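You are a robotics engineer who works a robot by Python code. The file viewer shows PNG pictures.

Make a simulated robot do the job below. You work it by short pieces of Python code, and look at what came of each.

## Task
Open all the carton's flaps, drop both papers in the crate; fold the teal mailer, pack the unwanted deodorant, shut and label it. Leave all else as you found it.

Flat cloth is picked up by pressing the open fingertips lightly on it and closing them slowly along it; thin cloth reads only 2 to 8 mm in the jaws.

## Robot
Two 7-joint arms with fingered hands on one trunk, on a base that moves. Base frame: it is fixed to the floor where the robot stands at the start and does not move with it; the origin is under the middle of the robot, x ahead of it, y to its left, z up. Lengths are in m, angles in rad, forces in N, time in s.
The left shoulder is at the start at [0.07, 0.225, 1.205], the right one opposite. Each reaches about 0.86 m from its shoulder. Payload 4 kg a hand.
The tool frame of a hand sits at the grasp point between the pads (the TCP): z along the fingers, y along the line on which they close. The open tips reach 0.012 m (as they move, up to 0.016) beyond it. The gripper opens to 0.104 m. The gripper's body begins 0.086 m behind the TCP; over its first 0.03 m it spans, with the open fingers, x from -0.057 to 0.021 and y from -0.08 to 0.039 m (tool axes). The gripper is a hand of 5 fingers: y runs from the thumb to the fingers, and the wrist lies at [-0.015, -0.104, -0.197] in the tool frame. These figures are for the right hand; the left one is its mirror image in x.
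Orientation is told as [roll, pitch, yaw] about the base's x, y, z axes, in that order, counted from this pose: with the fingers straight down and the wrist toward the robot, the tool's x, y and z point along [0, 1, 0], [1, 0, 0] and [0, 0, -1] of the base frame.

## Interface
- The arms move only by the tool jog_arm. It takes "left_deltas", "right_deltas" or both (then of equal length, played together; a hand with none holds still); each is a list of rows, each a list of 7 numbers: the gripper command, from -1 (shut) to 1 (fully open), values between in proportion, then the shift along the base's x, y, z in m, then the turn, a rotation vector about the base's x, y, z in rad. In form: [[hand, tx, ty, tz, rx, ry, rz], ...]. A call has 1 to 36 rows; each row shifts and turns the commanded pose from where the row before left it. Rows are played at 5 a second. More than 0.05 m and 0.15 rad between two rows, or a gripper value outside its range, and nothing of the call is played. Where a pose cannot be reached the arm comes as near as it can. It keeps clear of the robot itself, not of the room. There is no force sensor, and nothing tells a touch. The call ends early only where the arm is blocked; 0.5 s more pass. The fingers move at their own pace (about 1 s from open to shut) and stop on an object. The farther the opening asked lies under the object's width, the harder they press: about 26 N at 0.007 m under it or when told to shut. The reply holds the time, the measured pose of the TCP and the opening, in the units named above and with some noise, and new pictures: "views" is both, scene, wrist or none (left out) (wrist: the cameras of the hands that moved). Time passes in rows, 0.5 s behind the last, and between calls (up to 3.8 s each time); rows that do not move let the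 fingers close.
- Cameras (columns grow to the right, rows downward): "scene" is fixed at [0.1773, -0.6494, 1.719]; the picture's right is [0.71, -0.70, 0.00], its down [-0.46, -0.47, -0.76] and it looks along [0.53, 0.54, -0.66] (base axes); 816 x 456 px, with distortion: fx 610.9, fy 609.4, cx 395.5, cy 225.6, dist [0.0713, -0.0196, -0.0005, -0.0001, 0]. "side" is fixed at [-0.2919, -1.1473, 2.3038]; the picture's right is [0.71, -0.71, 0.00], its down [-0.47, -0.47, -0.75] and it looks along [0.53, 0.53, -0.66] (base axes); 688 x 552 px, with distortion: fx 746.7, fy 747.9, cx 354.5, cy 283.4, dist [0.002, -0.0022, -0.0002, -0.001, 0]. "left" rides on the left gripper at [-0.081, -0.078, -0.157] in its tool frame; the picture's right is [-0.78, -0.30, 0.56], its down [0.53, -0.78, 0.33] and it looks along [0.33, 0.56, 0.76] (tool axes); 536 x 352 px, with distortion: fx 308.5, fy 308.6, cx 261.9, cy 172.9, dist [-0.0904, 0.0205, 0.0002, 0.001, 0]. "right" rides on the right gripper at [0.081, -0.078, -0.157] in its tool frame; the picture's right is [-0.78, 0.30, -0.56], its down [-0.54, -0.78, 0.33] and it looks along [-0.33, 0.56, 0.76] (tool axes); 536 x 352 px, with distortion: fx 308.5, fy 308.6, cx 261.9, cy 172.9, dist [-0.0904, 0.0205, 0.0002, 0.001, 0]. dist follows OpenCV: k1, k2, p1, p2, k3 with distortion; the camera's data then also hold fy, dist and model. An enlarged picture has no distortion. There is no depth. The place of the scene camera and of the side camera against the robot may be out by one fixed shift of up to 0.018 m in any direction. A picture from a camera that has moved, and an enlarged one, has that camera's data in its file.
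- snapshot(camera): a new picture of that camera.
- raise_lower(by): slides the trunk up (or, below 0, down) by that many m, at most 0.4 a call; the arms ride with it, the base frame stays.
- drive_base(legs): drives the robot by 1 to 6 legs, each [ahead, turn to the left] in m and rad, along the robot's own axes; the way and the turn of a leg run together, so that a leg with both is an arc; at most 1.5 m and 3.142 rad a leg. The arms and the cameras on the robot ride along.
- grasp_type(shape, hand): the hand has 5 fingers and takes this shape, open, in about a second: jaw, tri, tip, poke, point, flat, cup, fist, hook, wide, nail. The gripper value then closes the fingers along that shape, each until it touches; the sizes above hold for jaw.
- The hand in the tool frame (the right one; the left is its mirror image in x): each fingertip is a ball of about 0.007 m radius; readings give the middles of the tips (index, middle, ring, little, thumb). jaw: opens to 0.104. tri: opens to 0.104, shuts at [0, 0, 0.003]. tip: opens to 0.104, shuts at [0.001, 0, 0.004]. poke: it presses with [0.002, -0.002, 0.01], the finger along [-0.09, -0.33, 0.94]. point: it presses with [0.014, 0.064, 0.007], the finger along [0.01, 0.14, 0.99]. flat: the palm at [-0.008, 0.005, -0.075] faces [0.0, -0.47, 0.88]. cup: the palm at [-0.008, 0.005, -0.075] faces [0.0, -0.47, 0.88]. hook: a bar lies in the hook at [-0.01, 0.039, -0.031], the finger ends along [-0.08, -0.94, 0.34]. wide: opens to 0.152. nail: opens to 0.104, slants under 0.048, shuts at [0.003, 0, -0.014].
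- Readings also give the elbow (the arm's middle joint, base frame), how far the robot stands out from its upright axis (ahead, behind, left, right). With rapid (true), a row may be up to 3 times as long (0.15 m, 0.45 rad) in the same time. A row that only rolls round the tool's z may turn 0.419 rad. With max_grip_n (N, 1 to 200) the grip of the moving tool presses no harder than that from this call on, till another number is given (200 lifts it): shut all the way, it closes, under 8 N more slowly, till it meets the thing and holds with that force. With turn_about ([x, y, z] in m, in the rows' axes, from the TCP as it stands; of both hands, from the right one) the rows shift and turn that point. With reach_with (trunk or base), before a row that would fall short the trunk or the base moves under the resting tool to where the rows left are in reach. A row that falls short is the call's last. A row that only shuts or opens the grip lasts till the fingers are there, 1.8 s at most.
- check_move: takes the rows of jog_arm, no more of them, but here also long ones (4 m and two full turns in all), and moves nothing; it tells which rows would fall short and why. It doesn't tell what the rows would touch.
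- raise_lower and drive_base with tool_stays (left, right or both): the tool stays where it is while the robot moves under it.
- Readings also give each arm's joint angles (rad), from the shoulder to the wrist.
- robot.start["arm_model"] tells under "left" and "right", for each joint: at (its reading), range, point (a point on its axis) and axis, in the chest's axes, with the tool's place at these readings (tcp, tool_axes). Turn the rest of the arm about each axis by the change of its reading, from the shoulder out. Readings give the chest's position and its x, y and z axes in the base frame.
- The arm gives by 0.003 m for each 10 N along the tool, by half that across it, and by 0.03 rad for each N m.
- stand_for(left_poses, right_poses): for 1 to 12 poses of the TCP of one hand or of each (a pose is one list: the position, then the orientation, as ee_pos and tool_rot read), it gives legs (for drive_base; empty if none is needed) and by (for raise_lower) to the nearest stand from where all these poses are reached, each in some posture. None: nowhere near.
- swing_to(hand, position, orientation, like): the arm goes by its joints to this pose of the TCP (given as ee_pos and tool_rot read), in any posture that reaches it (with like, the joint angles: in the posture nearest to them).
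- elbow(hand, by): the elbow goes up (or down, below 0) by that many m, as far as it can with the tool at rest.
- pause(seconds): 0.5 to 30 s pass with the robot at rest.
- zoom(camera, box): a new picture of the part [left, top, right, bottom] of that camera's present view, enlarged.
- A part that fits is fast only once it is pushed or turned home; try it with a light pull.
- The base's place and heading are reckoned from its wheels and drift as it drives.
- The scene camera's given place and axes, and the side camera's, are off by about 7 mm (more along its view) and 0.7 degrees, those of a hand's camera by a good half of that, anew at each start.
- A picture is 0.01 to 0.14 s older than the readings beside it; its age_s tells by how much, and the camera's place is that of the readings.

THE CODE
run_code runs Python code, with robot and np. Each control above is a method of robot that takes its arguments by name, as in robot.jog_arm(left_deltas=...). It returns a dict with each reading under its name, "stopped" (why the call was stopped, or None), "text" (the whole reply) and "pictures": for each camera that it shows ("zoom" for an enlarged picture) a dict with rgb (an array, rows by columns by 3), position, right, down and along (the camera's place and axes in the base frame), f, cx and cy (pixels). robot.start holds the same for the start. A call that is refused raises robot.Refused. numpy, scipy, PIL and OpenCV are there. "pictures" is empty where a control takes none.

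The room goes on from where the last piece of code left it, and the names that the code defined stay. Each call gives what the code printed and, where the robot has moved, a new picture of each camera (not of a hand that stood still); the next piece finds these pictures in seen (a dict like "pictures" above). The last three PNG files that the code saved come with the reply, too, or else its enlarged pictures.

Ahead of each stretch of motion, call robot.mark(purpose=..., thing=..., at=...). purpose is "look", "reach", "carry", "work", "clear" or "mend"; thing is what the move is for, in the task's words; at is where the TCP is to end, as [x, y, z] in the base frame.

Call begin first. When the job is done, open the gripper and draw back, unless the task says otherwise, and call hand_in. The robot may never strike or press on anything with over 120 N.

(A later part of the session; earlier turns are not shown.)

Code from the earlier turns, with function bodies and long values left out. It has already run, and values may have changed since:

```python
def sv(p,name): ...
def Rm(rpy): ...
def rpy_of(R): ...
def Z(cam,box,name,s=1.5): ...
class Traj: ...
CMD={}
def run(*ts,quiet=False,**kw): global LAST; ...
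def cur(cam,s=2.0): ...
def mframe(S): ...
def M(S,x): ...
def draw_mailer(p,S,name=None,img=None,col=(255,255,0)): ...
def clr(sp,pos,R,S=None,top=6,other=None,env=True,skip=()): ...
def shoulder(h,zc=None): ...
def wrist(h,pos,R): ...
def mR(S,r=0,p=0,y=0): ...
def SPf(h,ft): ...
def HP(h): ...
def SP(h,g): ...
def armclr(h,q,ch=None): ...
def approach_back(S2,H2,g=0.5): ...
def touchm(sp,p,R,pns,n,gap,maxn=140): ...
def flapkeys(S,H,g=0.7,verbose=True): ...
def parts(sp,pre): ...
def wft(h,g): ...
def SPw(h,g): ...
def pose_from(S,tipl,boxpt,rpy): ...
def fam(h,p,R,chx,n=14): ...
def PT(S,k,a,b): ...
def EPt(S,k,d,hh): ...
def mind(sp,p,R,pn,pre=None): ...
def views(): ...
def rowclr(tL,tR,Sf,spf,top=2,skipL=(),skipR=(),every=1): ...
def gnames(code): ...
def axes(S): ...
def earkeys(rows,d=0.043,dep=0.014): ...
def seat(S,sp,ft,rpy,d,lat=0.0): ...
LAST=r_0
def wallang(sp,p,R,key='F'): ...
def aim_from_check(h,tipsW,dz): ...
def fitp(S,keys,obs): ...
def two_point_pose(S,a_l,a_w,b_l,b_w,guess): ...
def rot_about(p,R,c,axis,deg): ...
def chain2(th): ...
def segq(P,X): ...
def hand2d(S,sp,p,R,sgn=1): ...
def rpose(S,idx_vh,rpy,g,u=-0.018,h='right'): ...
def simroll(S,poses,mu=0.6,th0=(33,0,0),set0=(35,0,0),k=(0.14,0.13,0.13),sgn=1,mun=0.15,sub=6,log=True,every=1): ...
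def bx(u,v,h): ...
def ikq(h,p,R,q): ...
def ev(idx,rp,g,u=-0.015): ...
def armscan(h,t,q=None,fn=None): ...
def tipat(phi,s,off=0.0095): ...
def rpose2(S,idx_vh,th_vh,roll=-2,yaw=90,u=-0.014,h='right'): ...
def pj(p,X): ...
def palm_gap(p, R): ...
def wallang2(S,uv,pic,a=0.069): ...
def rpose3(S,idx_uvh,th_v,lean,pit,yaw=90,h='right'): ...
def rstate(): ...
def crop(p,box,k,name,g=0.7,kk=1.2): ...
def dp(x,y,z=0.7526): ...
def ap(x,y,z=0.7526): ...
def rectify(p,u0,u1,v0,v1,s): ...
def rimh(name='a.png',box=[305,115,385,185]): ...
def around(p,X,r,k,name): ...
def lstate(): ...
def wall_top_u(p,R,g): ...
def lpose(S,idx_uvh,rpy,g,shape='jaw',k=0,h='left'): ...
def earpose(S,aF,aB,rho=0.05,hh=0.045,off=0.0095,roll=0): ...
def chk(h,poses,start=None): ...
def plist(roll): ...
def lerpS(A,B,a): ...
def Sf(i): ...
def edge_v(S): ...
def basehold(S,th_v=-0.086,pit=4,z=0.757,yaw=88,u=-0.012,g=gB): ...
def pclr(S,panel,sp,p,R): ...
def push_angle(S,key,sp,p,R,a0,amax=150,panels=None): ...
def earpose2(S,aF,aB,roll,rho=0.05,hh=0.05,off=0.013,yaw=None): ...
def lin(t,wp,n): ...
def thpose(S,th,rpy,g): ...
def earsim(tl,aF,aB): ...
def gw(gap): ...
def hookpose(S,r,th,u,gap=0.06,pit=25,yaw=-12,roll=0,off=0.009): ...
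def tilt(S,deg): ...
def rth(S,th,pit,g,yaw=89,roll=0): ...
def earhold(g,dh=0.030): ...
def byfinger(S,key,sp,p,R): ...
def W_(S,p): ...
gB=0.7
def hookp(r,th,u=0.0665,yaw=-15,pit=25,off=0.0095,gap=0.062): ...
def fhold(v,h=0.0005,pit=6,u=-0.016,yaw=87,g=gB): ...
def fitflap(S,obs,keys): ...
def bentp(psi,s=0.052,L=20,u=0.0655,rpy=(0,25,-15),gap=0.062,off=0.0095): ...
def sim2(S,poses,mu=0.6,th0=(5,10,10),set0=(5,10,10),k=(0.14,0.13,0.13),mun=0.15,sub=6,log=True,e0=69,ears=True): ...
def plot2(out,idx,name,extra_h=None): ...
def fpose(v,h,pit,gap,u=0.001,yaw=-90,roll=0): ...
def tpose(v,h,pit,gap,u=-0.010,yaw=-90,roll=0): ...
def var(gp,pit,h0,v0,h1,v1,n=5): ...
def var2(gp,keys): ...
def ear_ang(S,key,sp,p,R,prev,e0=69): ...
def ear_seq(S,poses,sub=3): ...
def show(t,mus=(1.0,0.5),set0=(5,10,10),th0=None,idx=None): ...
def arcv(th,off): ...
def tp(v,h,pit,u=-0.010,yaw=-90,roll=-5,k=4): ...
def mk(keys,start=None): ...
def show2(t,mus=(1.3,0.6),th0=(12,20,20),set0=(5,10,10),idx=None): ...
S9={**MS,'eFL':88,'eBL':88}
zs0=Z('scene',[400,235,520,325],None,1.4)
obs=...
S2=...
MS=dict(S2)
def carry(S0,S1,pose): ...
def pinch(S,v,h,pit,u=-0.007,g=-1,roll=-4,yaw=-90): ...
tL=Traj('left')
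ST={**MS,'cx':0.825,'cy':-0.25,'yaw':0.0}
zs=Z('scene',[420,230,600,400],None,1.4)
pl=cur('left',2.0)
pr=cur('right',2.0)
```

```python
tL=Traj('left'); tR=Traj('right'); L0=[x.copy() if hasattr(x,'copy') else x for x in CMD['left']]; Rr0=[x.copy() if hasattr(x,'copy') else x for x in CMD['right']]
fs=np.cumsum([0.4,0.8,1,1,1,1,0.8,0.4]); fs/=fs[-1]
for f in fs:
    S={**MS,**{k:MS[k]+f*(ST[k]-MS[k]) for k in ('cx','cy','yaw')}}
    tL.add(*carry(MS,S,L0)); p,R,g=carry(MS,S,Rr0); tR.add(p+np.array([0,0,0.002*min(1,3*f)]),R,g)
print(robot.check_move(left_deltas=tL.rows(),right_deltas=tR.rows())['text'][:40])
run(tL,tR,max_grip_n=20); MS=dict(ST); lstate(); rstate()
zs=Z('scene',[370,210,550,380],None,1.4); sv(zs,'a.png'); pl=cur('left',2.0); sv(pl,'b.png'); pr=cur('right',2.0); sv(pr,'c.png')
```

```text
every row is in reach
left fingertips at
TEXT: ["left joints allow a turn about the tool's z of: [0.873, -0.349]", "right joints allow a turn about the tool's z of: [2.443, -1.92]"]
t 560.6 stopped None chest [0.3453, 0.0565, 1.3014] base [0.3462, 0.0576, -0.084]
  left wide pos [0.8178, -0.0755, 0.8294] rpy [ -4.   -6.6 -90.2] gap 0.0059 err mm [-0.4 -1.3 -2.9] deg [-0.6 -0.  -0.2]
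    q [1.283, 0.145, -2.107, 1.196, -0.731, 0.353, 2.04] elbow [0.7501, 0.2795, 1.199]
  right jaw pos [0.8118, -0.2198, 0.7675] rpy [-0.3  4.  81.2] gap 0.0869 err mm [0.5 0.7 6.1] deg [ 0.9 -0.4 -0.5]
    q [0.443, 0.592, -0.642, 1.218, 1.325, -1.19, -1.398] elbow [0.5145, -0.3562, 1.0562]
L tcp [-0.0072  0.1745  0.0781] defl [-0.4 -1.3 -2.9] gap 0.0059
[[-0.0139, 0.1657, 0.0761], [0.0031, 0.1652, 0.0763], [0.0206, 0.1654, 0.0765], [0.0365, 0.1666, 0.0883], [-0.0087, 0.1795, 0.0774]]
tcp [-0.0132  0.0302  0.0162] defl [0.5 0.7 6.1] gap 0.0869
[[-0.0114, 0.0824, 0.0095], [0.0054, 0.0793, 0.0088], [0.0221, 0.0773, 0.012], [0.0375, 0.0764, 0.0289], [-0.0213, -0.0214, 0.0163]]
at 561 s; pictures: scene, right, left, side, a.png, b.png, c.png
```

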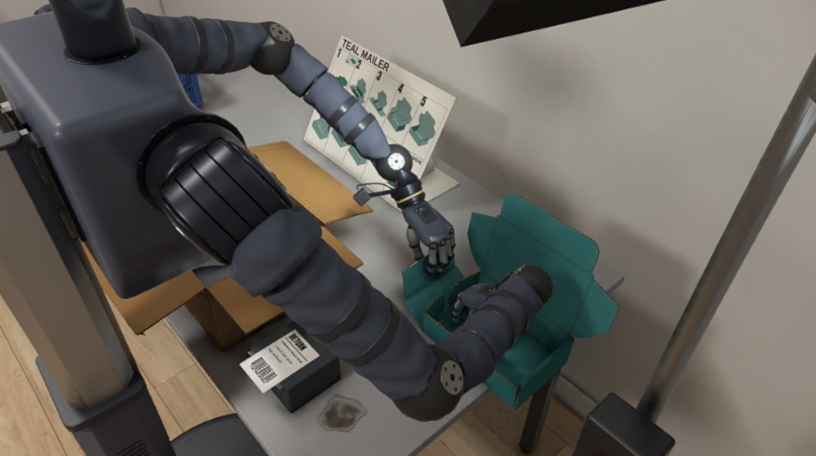

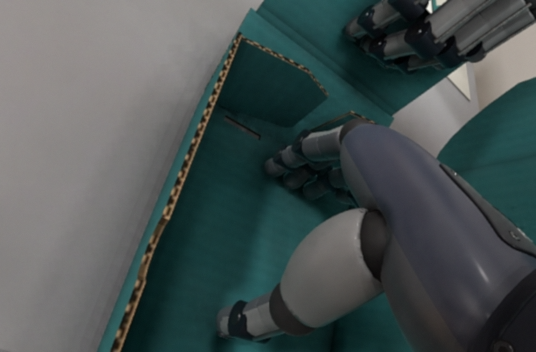

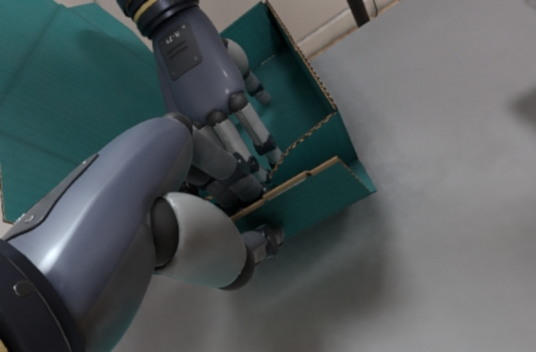

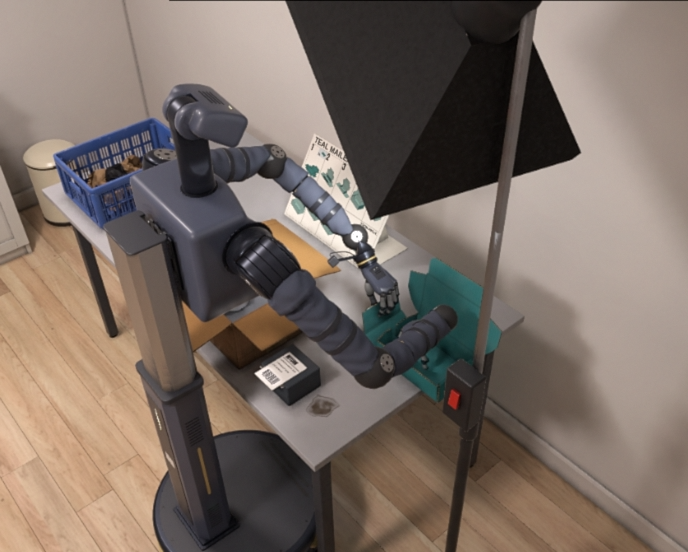

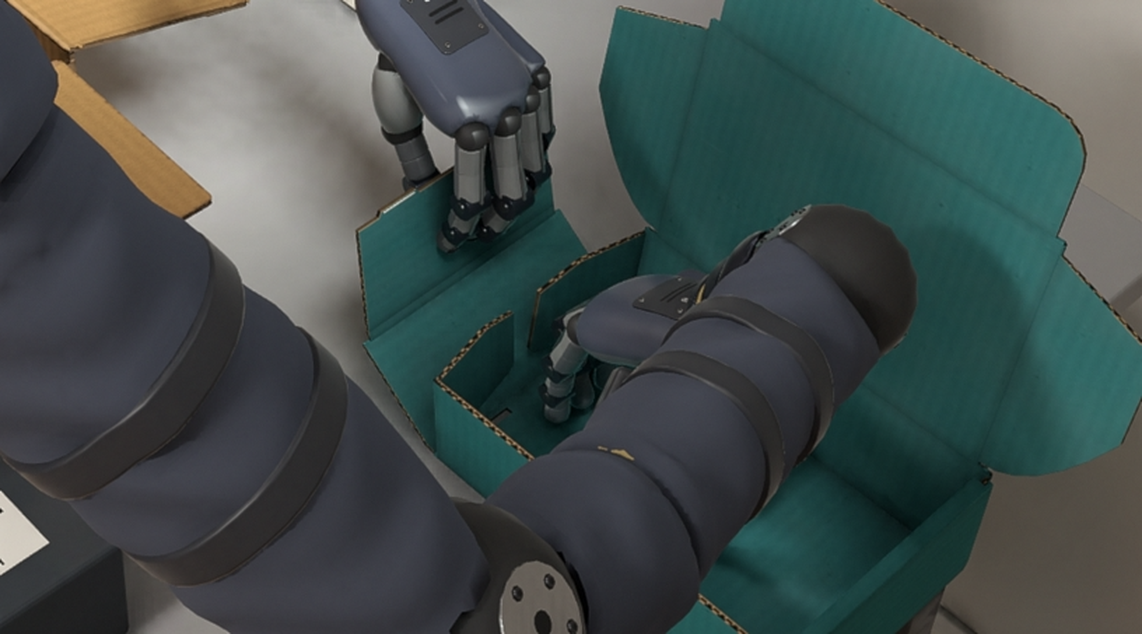

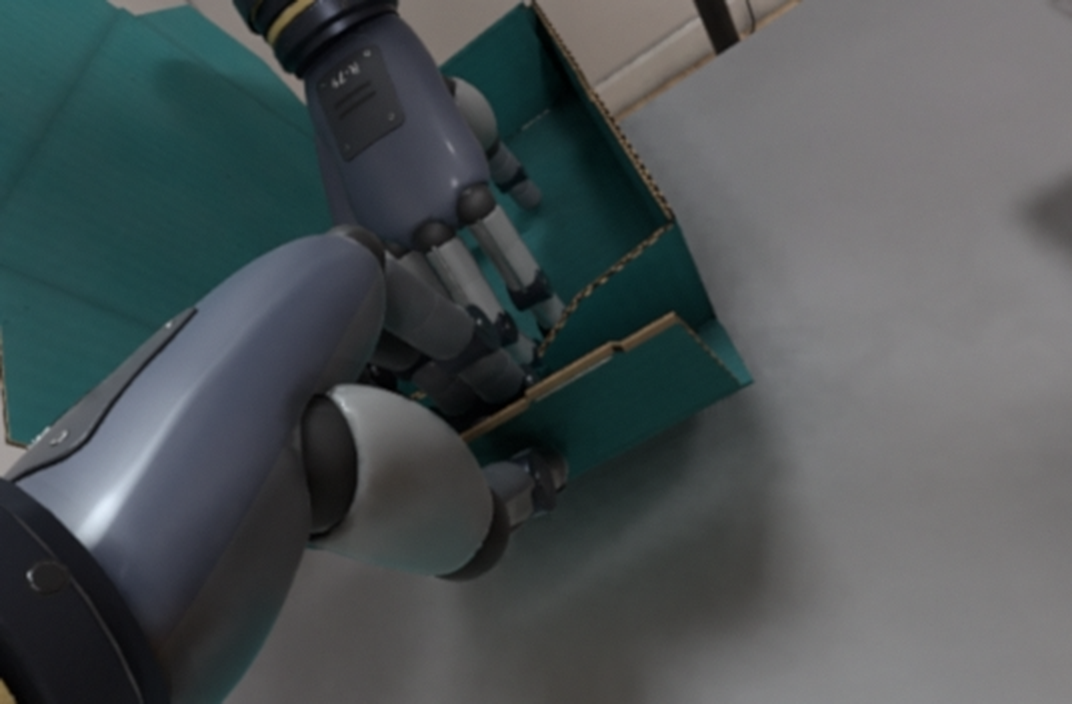

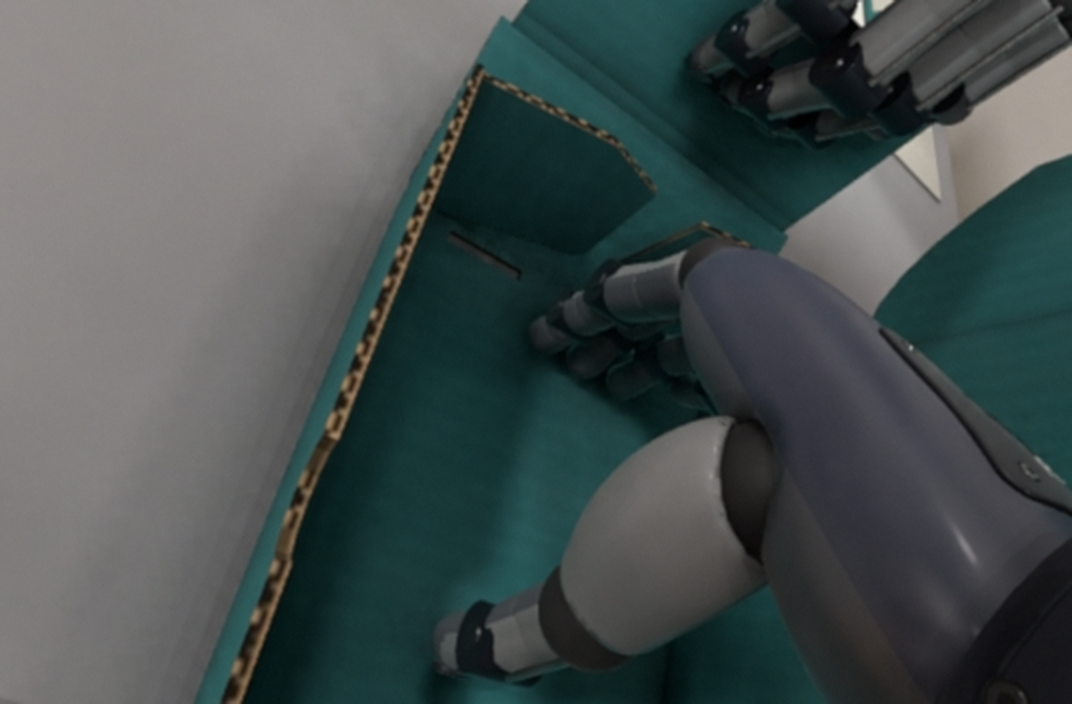

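```python
obs=[(zs,(358,230),'L2',0.0657,0.068),(zs,(364,343),'L',0.068,0.074),(zs,(557,210),'L',0.068,-0.074),(zs,(437,381),'eFL',0,0.065),(zs,(512,312),'eFL',0.07,0.049),(zs,(537,291),'eBL',0.07,0.049),(zs,(645,231),'eBL',0,0.065),(zs,(617,8),'wL',0.058,0.115),(zs,(600,90),'wL',0.058,0.062),
(pl,(673,316),'L2',0.0657,0.068),(pl,(751,382),'L',0.068,0.074),(pl,(671,223),'eFL',0,0.065),
(pr,(482,72),'eFL',0,0.065),(pr,(655,189),'eFL',0.07,0.049),(pr,(586,253),'eFL',0.07,0.005),(pr,(703,223),'eBL',0.07,0.049),(pr,(502,18),'L',0.068,0.074),(pr,(786,235),'L',0.068,-0.074)]
S2=fitflap(MS,obs,['cx','cy','yaw','L','L1','eFL','eBL','F','B'])
draw_mailer(zs,S2,'a.png'); print(edge_v(S2)); MS=dict(S2); lstate(); rstate()
```

```text
{'cx': 0.8229, 'cy': -0.2564, 'yaw': -0.903, 'L': 37.1422, 'L1': 22.0735, 'eFL': 78.2687, 'eBL': 78.6484, 'F': 85.2775, 'B': 83.3147} [ 1.  0.  2. -1. -0. -2. -1.  0. -2. -2.  1. -3.  1. -3. -1.  2. -1. -1. -1.  1. -3.  3.  2.  7. -8.  5. -3.  4. -6. -2. -1.  1. -0. -0.  0. -1.]
-0.05694566307776574
L tcp [-0.008   0.1808  0.0781] defl [-0.4 -1.3 -2.9] gap 0.0059
[[-0.0145, 0.1719, 0.0761], [0.0025, 0.1716, 0.0763], [0.0199, 0.1721, 0.0765], [0.0359, 0.1735, 0.0883], [-0.0095, 0.1857, 0.0774]]
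tcp [-0.0117  0.0364  0.0162] defl [0.5 0.7 6.1] gap 0.0869
[[-0.0107, 0.0886, 0.0095], [0.0061, 0.0858, 0.0088], [0.0229, 0.084, 0.012], [0.0383, 0.0834, 0.0289], [-0.0189, -0.0153, 0.0163]]
at 561 s; pictures: a.png
```

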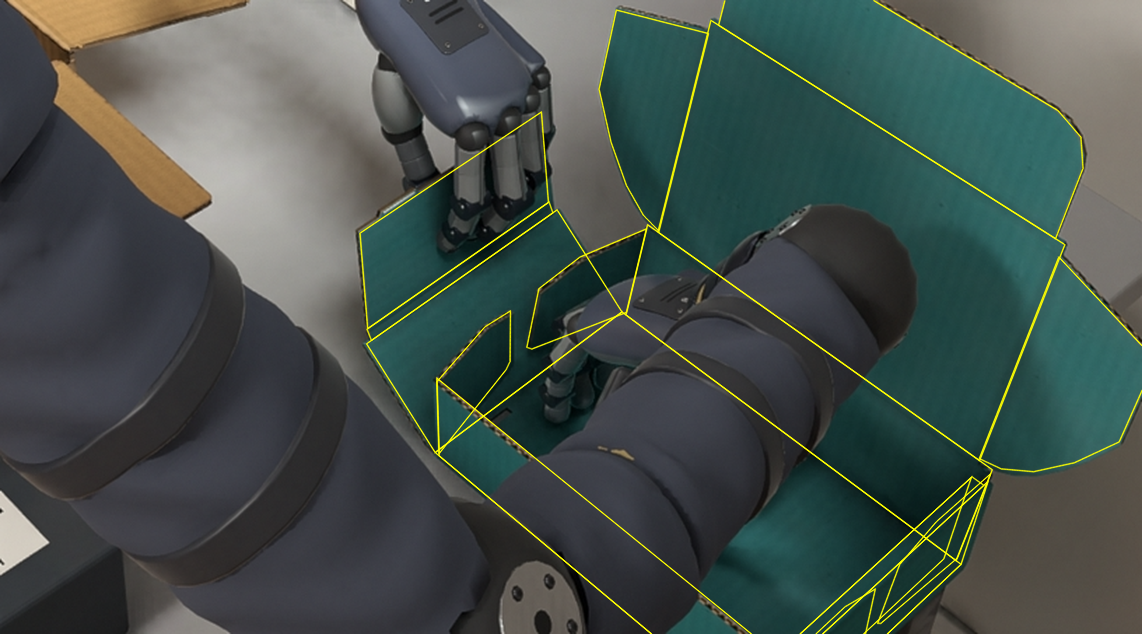

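```python
def pinP(th,psi,s=0.030):
    a,f=np.radians([th,psi]); m=(a+f)/2
    return np.array([0.1155+0.0684*np.cos(a)+0.0064*np.cos(m)+s*np.cos(f),0.0684*np.sin(a)+0.0064*np.sin(m)+s*np.sin(f)])
ftm=np.array(LAST['left_fingertips']); spm=SPf('left',ftm); mid=(ftm[4]+(ftm[0]+ftm[1])/2)/2; print(mid)
oth=(SPf('right',np.array(LAST['right_fingertips'])),np.array(LAST['right_ee_pos']),Rm(LAST['right_tool_rot']))
def pinch2(th,psi,u=-0.0075):
    R=mR(MS,-4,psi-87.6,-89.5); P=pinP(th,psi); return M(MS,np.array([u,P[0],P[1]]))-R@mid,R,-1
print(np.round((pinch2(37.1,81.3)[0]-CMD['left'][0])*1000,1), np.round((pinch2(37.1,81.3)[0]-np.array(LAST['left_ee_pos']))*1000,1))
tL=Traj('left')
for th,psi in ((43,83),(53,86),(64,89),(75,91),(84,92),(89,93)): tL.add(*pinch2(th,psi))
print([clr(spm,p,R,S9|{k:MS[k] for k in('cx','cy','yaw')},top=2,other=oth,skip=('L','L1','L2')) for p,R in zip(tL.p,tL.R)][3:])
print(robot.check_move(left_deltas=tL.rows())['text'][:40])
```

```text
[0.0003 0.0019 0.0015]
[-0.2 -2.2 -3.3] [ 0.3 -0.9 -0.4]
['32.6 eBL ringN- | 33.9 eFL idxN-', '24.4 other mid2+ | 26.2 other mid3+', '15.5 other mid2+ | 17.3 other mid3+', '10.4 other mid2+ | 12.2 other mid3+']
every row is in reach
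left fingertips at
at 561 s; pictures: scene, side
```

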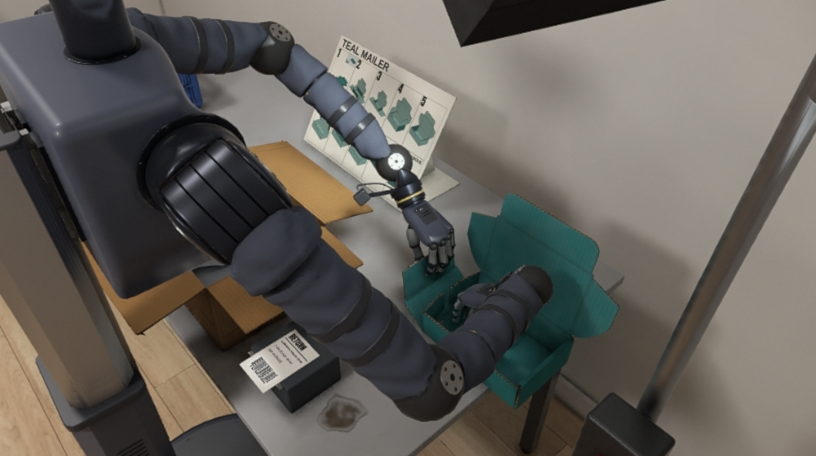

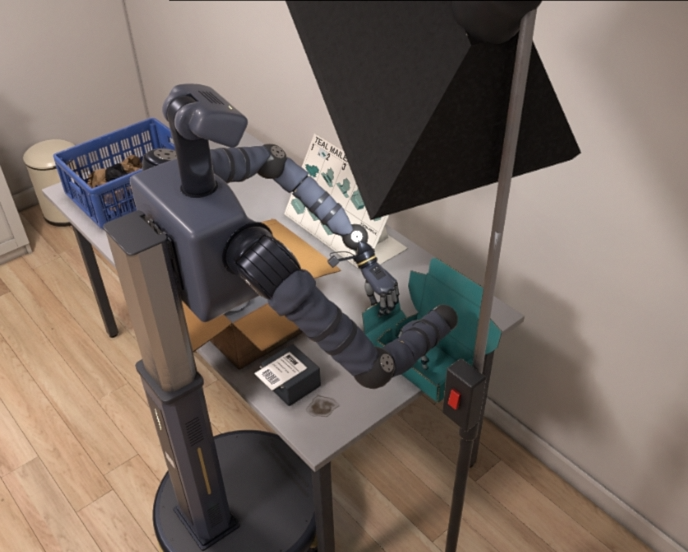

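```python
robot.mark(purpose='work',thing='teal mailer left side wall',at=[float(x) for x in tL.p[-1]])
run(tL); lstate(); rstate()
zs=Z('scene',[390,225,520,335],None,1.4); sv(zs,'a.png'); pl=cur('left',2.0); sv(pl,'b.png'); pr=cur('right',2.0); sv(pr,'c.png')
```

```text
TEXT: ["left joints allow a turn about the tool's z of: [0.524, -0.175]"]
t 562.2 stopped None chest [0.3456, 0.0572, 1.2996] base [0.3462, 0.0576, -0.084]
  left wide pos [0.8162, -0.1406, 0.8573] rpy [ -4.    5.4 -90.7] gap 0.006 err mm [-0.9 -1.1 -0.4] deg [ 0.  -0.  -0.3]
    q [1.393, -0.154, -2.19, 1.004, -0.918, 0.518, 2.47] elbow [0.7448, 0.1819, 1.2311]
L tcp [-0.0085  0.1157  0.106 ] defl [-0.9 -1.1 -0.4] gap 0.006
[[-0.0149, 0.1083, 0.1036], [0.0019, 0.1078, 0.1018], [0.0193, 0.1072, 0.1026], [0.0355, 0.1052, 0.1123], [-0.0101, 0.1203, 0.1066]]
tcp [-0.0118  0.0368  0.0158] defl [0.4 1.1 5.7] gap 0.0866
[[-0.0108, 0.089, 0.009], [0.0068, 0.0852, 0.0084], [0.0228, 0.0844, 0.0115], [0.0382, 0.0838, 0.0284], [-0.0191, -0.0149, 0.016]]
at 562 s; pictures: scene, left, side, a.png, b.png, c.png
```

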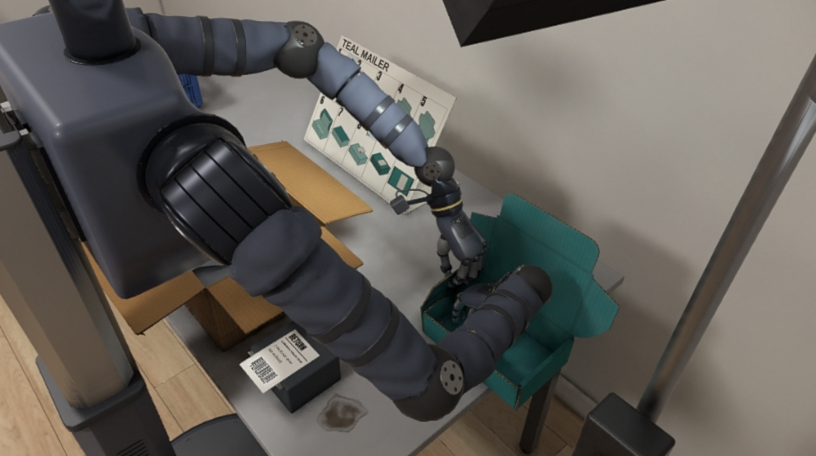

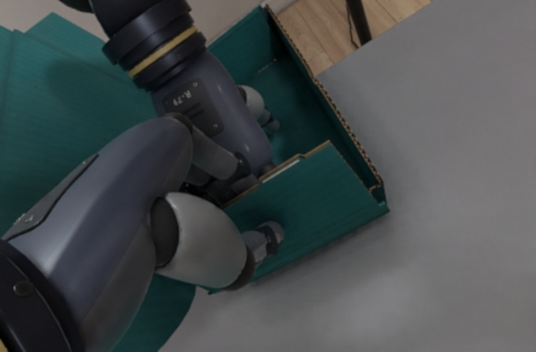

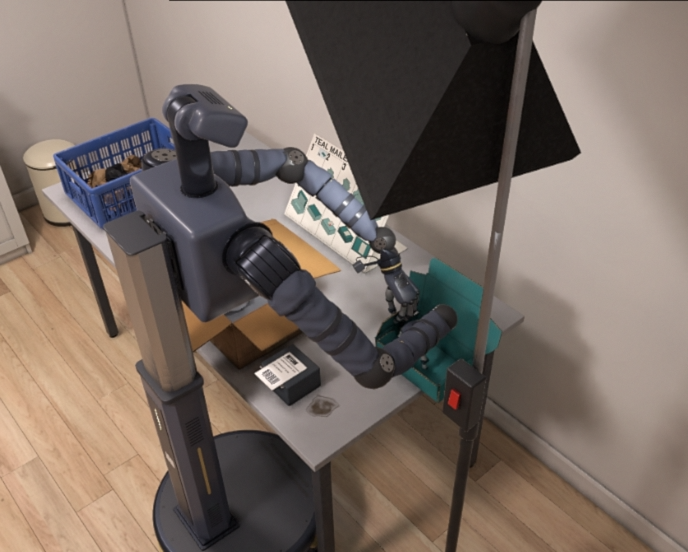

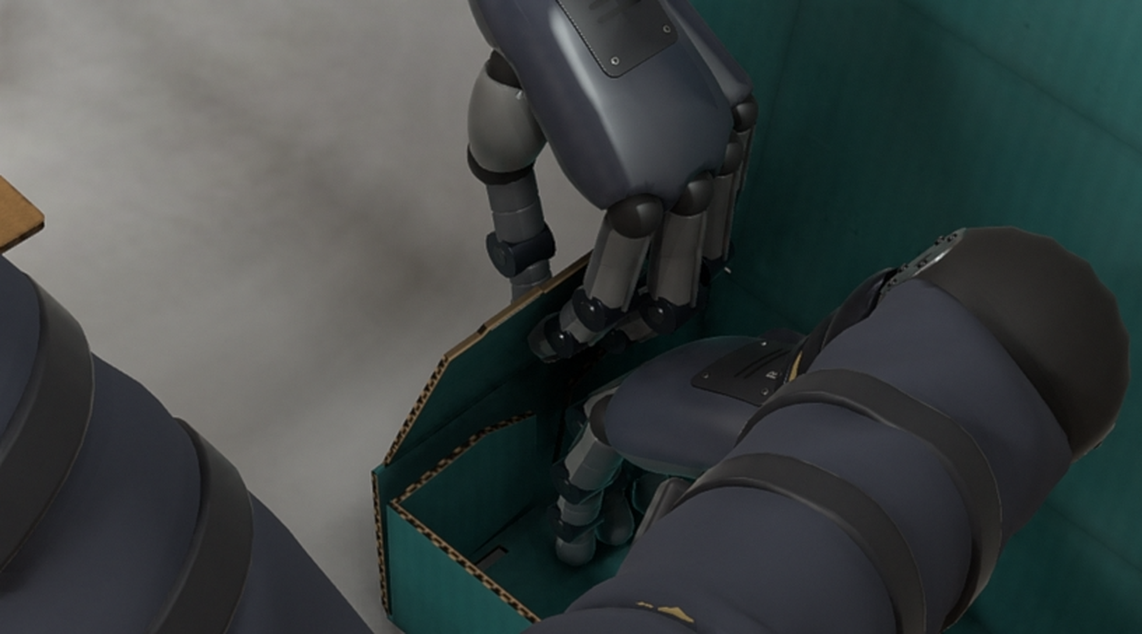

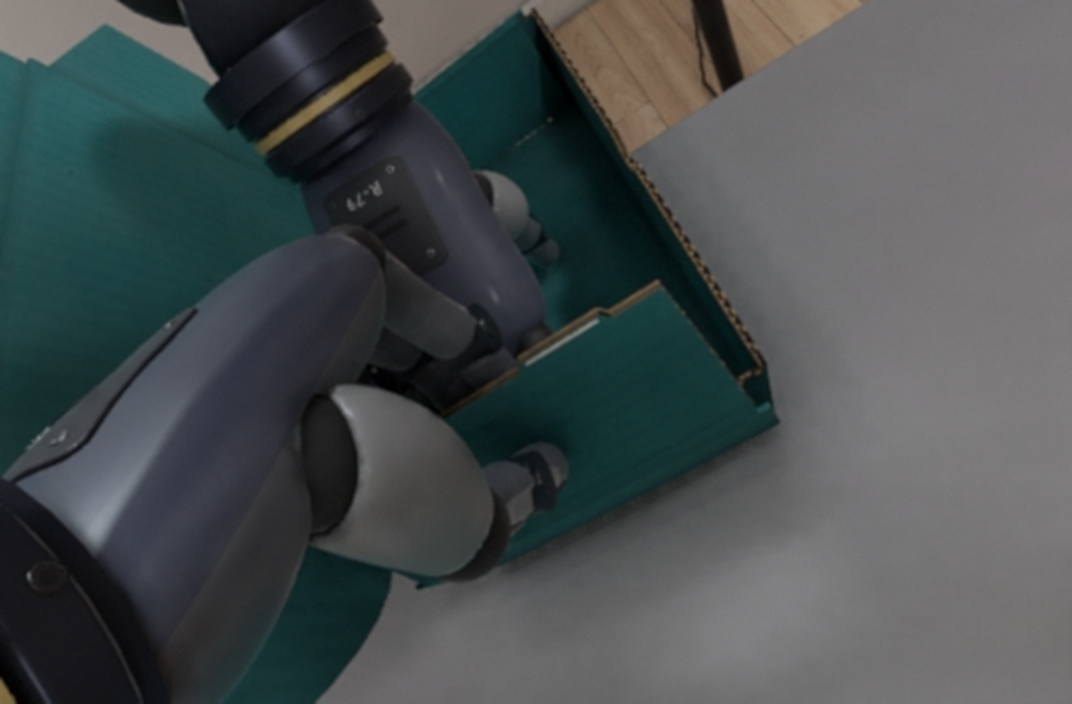

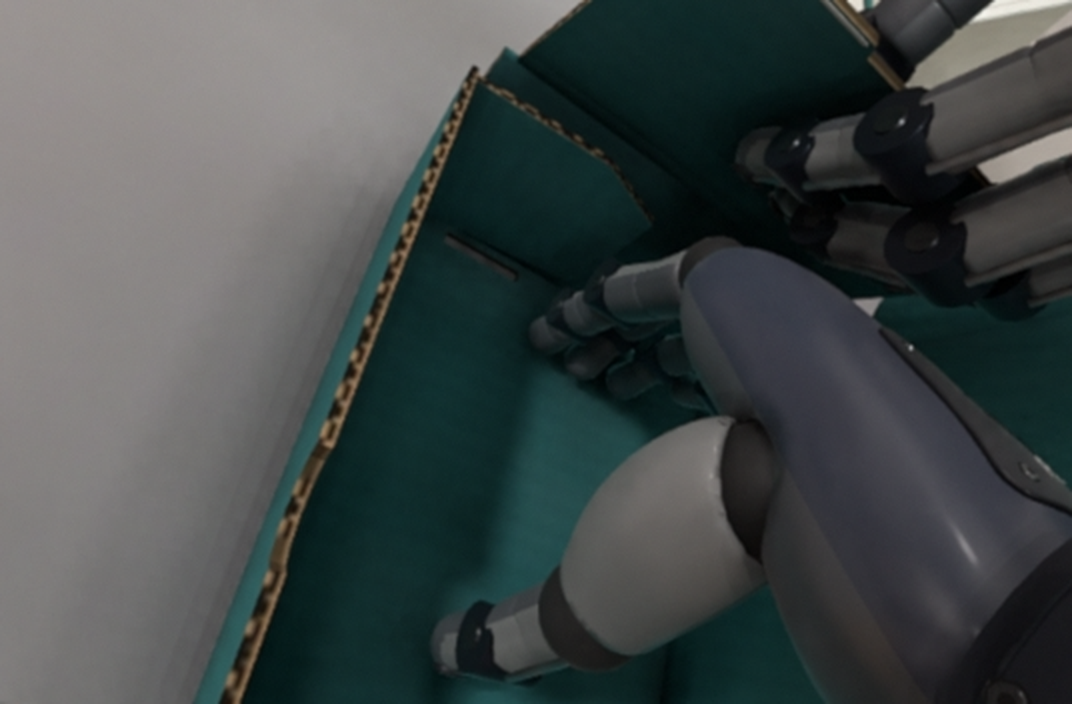

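```python
obs=[(zs,(446,358),'L2',0.0657,0.068),(zs,(374,472),'L',0.068,0.074),(zs,(394,503),'eFL',0,0.065),(zs,(388,616),'L',0,0.074),(zs,(533,415),'eFL',0.07,0.049),
(pl,(657,283),'L2',0.0657,0.068),(pl,(771,403),'L',0.068,0.074),(pl,(778,422),'L',0,0.074),(pr,(506,48),'L',0.068,0.074),(pr,(481,80),'eFL',0,0.065),(pr,(653,222),'eFL',0.07,0.049)]
S2=fitflap({**MS,'L':82,'L1':12,'eFL':88},obs,['cx','cy','yaw','L','L1','eFL','F'])
draw_mailer(zs,S2,'a.png')
```

```text
{'cx': 0.8262, 'cy': -0.2538, 'yaw': 1.7322, 'L': 82.4509, 'L1': 13.5865, 'eFL': 89.083, 'F': 87.5801} [ 3. -1.  1. -1.  1. -1. -2. -3. -3. -3.  1.  1. -3.  3. -0.  1. -4.  1. -4.  2. -7.  3.]
at 562 s; pictures: a.png
```

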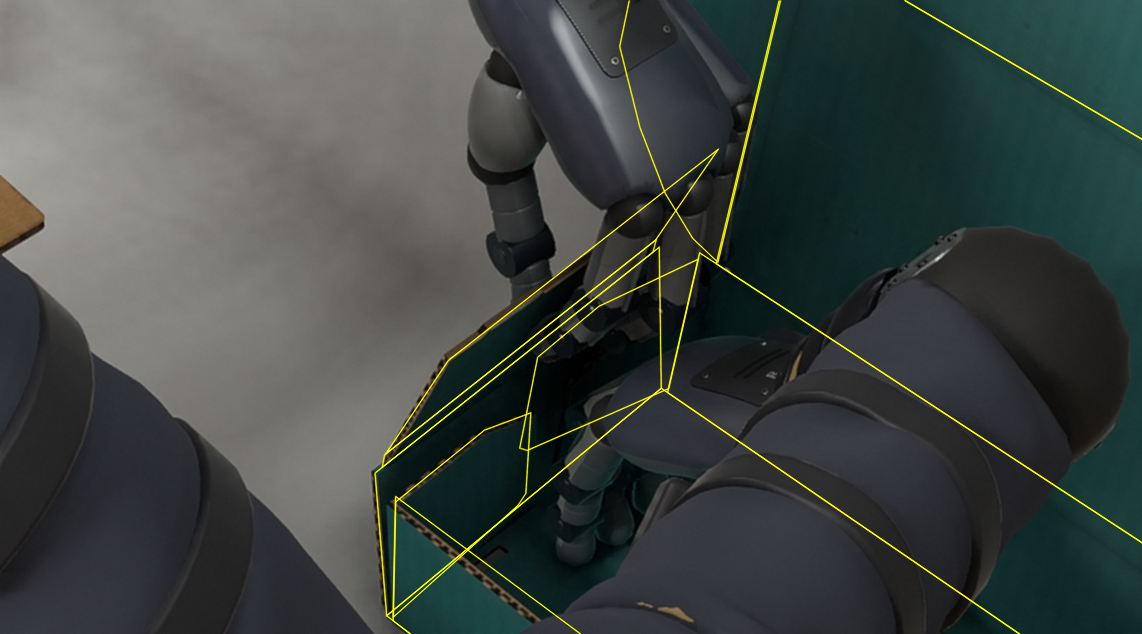

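```python
MS.update(cx=0.8235,cy=-0.2555,yaw=-0.6,L=82,L1=13.5,L2=13.5,eFL=89,eBL=89,F=87,B=84)
def ip(v,h,pit,gap,u=-0.014,yaw=-90,roll=-3): return lpose(MS,(u,v,h),(roll,pit,yaw),gw(gap),'wide',k=0)
tL=Traj('left')
loop=[ip(0.112,0.108,3,0.020),ip(0.135,0.116,-1,0.030),ip(0.165,0.130,-6,0.034),ip(0.195,0.136,-11,0.034),ip(0.213,0.122,-16,0.034),ip(0.214,0.100,-19,0.034)]
for w in loop: tL.add(*w)
n0=len(tL)
def ta(phi,s): v,h=tipat(phi,s); return -v,h
roll=[ip(0.190,0.096,-20,0.034),ip(0.163,0.102,-21,0.034),ip(0.135,0.108,-22,0.034),ip(*ta(30,0.040),-22,0.034),ip(*ta(55,0.040),-22,0.036),ip(*ta(75,0.041),-20,0.042),ip(*ta(92,0.042),-17,0.048),ip(*ta(108,0.044),-14,0.050),ip(*ta(122,0.045),-11,0.048)]
for w in roll: tL.add(*w)
ps=[(SPw('left',g),p,R) for p,R,g in zip(tL.p,tL.R,tL.g)]
for mu,mun in ((0.9,0.15),(0.9,0.8)):
    o=simroll(MS,ps[n0-2:],mu=mu,mun=mun,th0=(41,14,14),set0=(41,14,14),sgn=-1)
out=[(a[0],a[1],a[2])+tuple(hand2d(MS,*q,-1)[j] for j in (0,1,3)) for a,q in zip(o,ps[n0-2:])]
pR=fhold(0.020,h=0.002,u=-0.010,yaw=85,pit=5); Hr=hand2d(MS,SP('right',gB),pR[0]+[0,0,0.007],pR[1],-1)
plot2(out,[1,3,5,7,9,11],'a.png',Hr)
print([clr(sp,p,R,None,top=1,other=(SP('right',gB),pR[0]+[0,0,0.007],pR[1]),skip=('table',)) for sp,p,R in ps[3:]])
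print(armscan('left',tL)[0]); print(robot.check_move(left_deltas=tL.rows())['text'][:200])
```

```text
0 [41. 14. 14.] 
1 [41. 14. 14.] 
2 [41. 14. 14.] 
3 [46. 18. 18.] mid2@2:0.1N/65 ring2@2:0.1N/64
4 [55. 23. 22.] mid2@2:0.3N/53
5 [67. 26. 24.] midN@2:0.7N/32
6 [74. 36. 30.] midN@2:1.3N/49
7 [70. 45. 40.] mid3@2:0.1N/60 idxN@2:5.4N/63 midN@2:5.6N/62 ringN@2:0.9N/63
8 [78. 54. 37.] th3@1:5.2N/7 midN@2:0.6N/58 thN@0:1.9N/67
9 [74. 66. 38.] mid3@2:1.1N/62 th3@1:16.8N/4 th3@0:3.7N/64 midN@2:1.6N/65 thN@0:5.9N/57
10 [68. 80. 43.] th2@1:9.9N/6 th3@1:13.1N/6 th3@2:5.5N/1 th3@0:6.1N/54 thN@0:6.6N/47
11 [66. 82. 41.] idx3@2:1.6N/65 mid3@2:1.3N/65 ring3@2:0.7N/65 th2@1:18.5N/7 th2@2:8.3N/1 th3@2:5.8N/1 th3@0:13.3N/46 thN@0:4.8N/40
0 [41. 14. 14.] 
1 [41. 14. 14.] 
2 [41. 14. 14.] 
3 [46. 18. 18.] mid2@2:0.1N/65 ring2@2:0.1N/64
4 [55. 23. 22.] mid2@2:0.3N/53
5 [69. 24. 22.] midN@2:0.6N/31
6 [79. 27. 24.] idx3@2:1.7N/47 mid3@2:4.0N/47 ring3@2:0.4N/49 idxN@2:0.7N/46 ringN@2:5.1N/46
7 [85. 36. 32.] midN@2:0.9N/45
8 [89. 42. 36.] midN@2:1.2N/45
9 [91. 54. 38.] midN@2:1.5N/47
10 [90. 60. 47.] mid3@2:0.2N/44 midN@2:1.0N/51
11 [89. 67. 54.] idx3@2:0.0N/46 mid3@2:1.1N/47 midN@2:0.3N/55
['', '', '31.0 flapFar th1-', '16.4 flapFar collar-', '14.5 flapFar collar-', '29.8 flapFar collar-', '', '', '', '', '32.7 other midN+', '25.2 other midN+', '20.9 other mid2+']
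[170, 161, 141, 131, 123, 94, 63, 56, 59, 62, 73, 71, 70, 72, 75, 77]
every row is in reach
left fingertips at the last pose, as now bent (base frame): [[0.811, -0.167, 0.802], [0.828, -0.167, 0.802], [0.845, -0.168, 0.803], [0.86, -0.167, 0.814], [0.816, -0.155, 0.803]
at 562 s; pictures: scene, side, a.png
```

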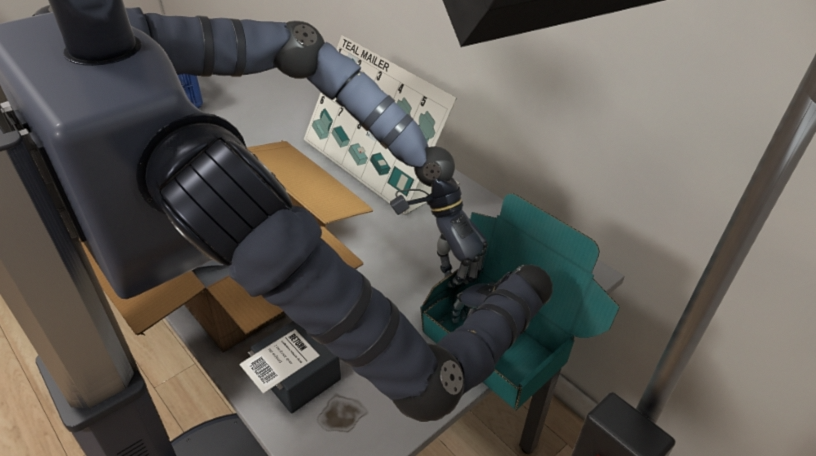

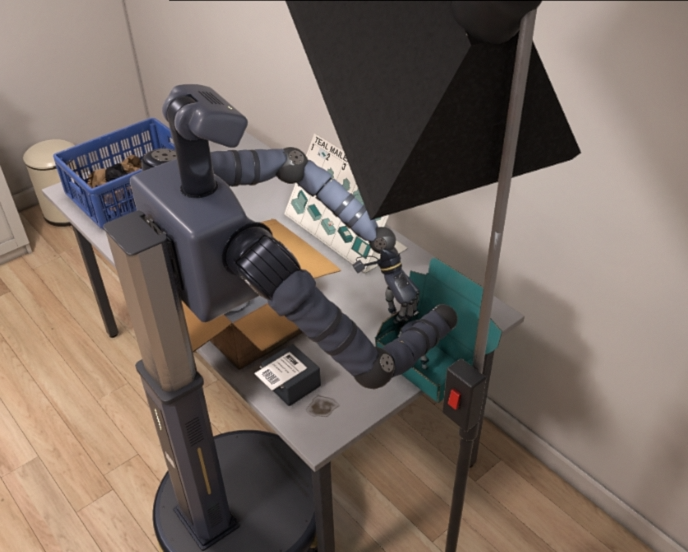

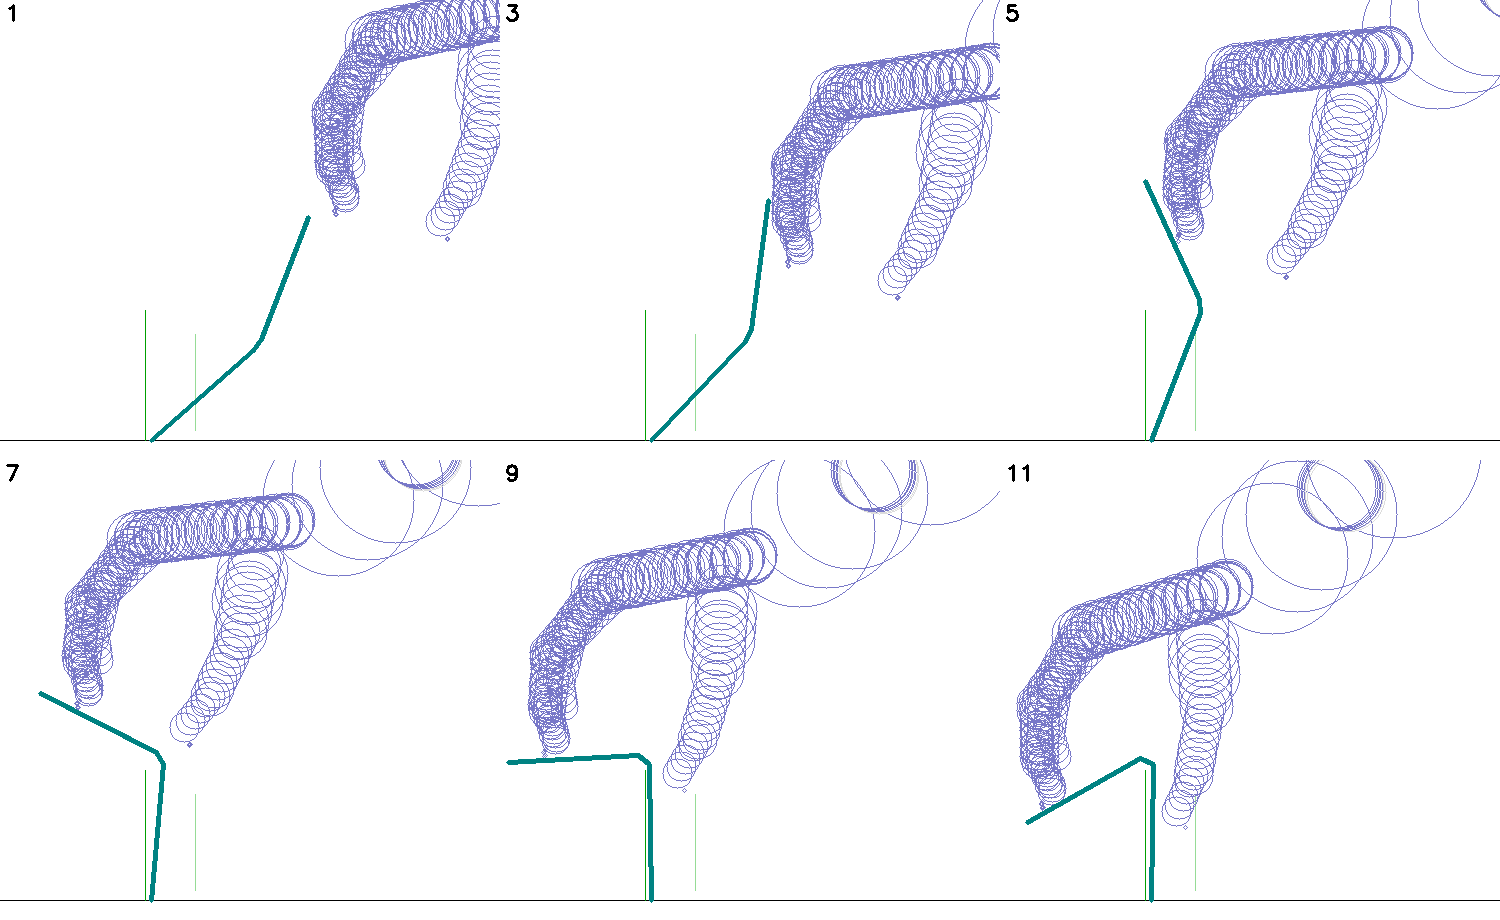

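```python
tL=Traj('left')
for w in [ip(0.112,0.108,3,0.020),ip(0.136,0.116,-1,0.030),ip(0.165,0.130,-5,0.034),ip(0.190,0.138,-9,0.034,roll=-4),ip(0.202,0.138,-11,0.034,roll=-5)]: tL.add(*w)
tR=Traj('right'); tR.hold(2)
for w in [fhold(0.082,h=0.016,u=-0.010,yaw=82.5,pit=5),fhold(0.056,h=0.021,u=-0.010,yaw=84,pit=5),fhold(0.027,h=0.019,u=-0.010,yaw=85,pit=5),fhold(0.020,h=0.010,u=-0.010,yaw=85,pit=5),fhold(0.020,h=0.002,u=-0.010,yaw=85,pit=5)]: tR.add(*w)
tL.hold(len(tR)-len(tL))
rowclr(tL,tR,None,{'left':lambda g:SPw('left',g),'right':lambda g:SP('right',g)},top=1,skipR=('table',))
print(robot.check_move(left_deltas=tL.rows(),right_deltas=tR.rows())['text'][:30])
robot.mark(purpose='reach',thing='teal mailer left inner wall, from outside',at=[float(x) for x in ip(0.212,0.10,-16,0.034)[0]])
run(tL,tR); lstate(); rstate()
zs=Z('scene',[380,215,520,335],None,1.4); sv(zs,'a.png'); pl=cur('left',2.0); sv(pl,'b.png'); pr=cur('right',2.0); sv(pr,'c.png')
```

```text
0  L 17.8 other mid2+ || R 17.8 other palm+
1  L 23.8 other mid2+ || R 23.8 other palm+
2  L  || R 
3  L  || R 
4  L  || R 
5  L  || R 
6  L  || R 
7  L  || R 
every row is in reach
left fin
TEXT: ["left joints allow a turn about the tool's z of: [5.236, -0.524]", "right joints allow a turn about the tool's z of: [2.967, -1.571]"]
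t 563.9 stopped None chest [0.3451, 0.0586, 1.3029] base [0.3461, 0.0576, -0.084]
  left wide pos [0.8176, -0.0305, 0.8894] rpy [ -4.6 -11.5 -90.7] gap 0.0346 err mm [-0.6 -1.2  1.6] deg [-0.5 -0.3 -0. ]
    q [1.283, 0.389, -1.922, 1.424, -0.923, 0.436, 2.119] elbow [0.7417, 0.3565, 1.2098]
  right jaw pos [0.8138, -0.2868, 0.7677] rpy [ 0.   4.3 84.3] gap 0.0859 err mm [-0.9 -0.3  6.8] deg [ 0.7 -0.1 -0.1]
    q [0.497, 0.628, -0.606, 1.042, 1.405, -1.276, -1.623] elbow [0.5262, -0.371, 1.0703]
L tcp [-0.0083  0.2249  0.1381] defl [-0.6 -1.2  1.6] gap 0.0346
[[-0.0149, 0.2004, 0.1393], [0.0024, 0.2002, 0.138], [0.0208, 0.2, 0.1402], [0.0358, 0.2012, 0.1509], [-0.0086, 0.2481, 0.1312]]
tcp [-0.0094 -0.0314  0.0164] defl [-0.9 -0.3  6.8] gap 0.0859
[[-0.011, 0.0208, 0.0095], [0.005, 0.0184, 0.0097], [0.0228, 0.0179, 0.0118], [0.0383, 0.0181, 0.0286], [-0.0141, -0.0834, 0.0167]]
at 564 s; pictures: scene, right, left, side, a.png, b.png, c.png
```

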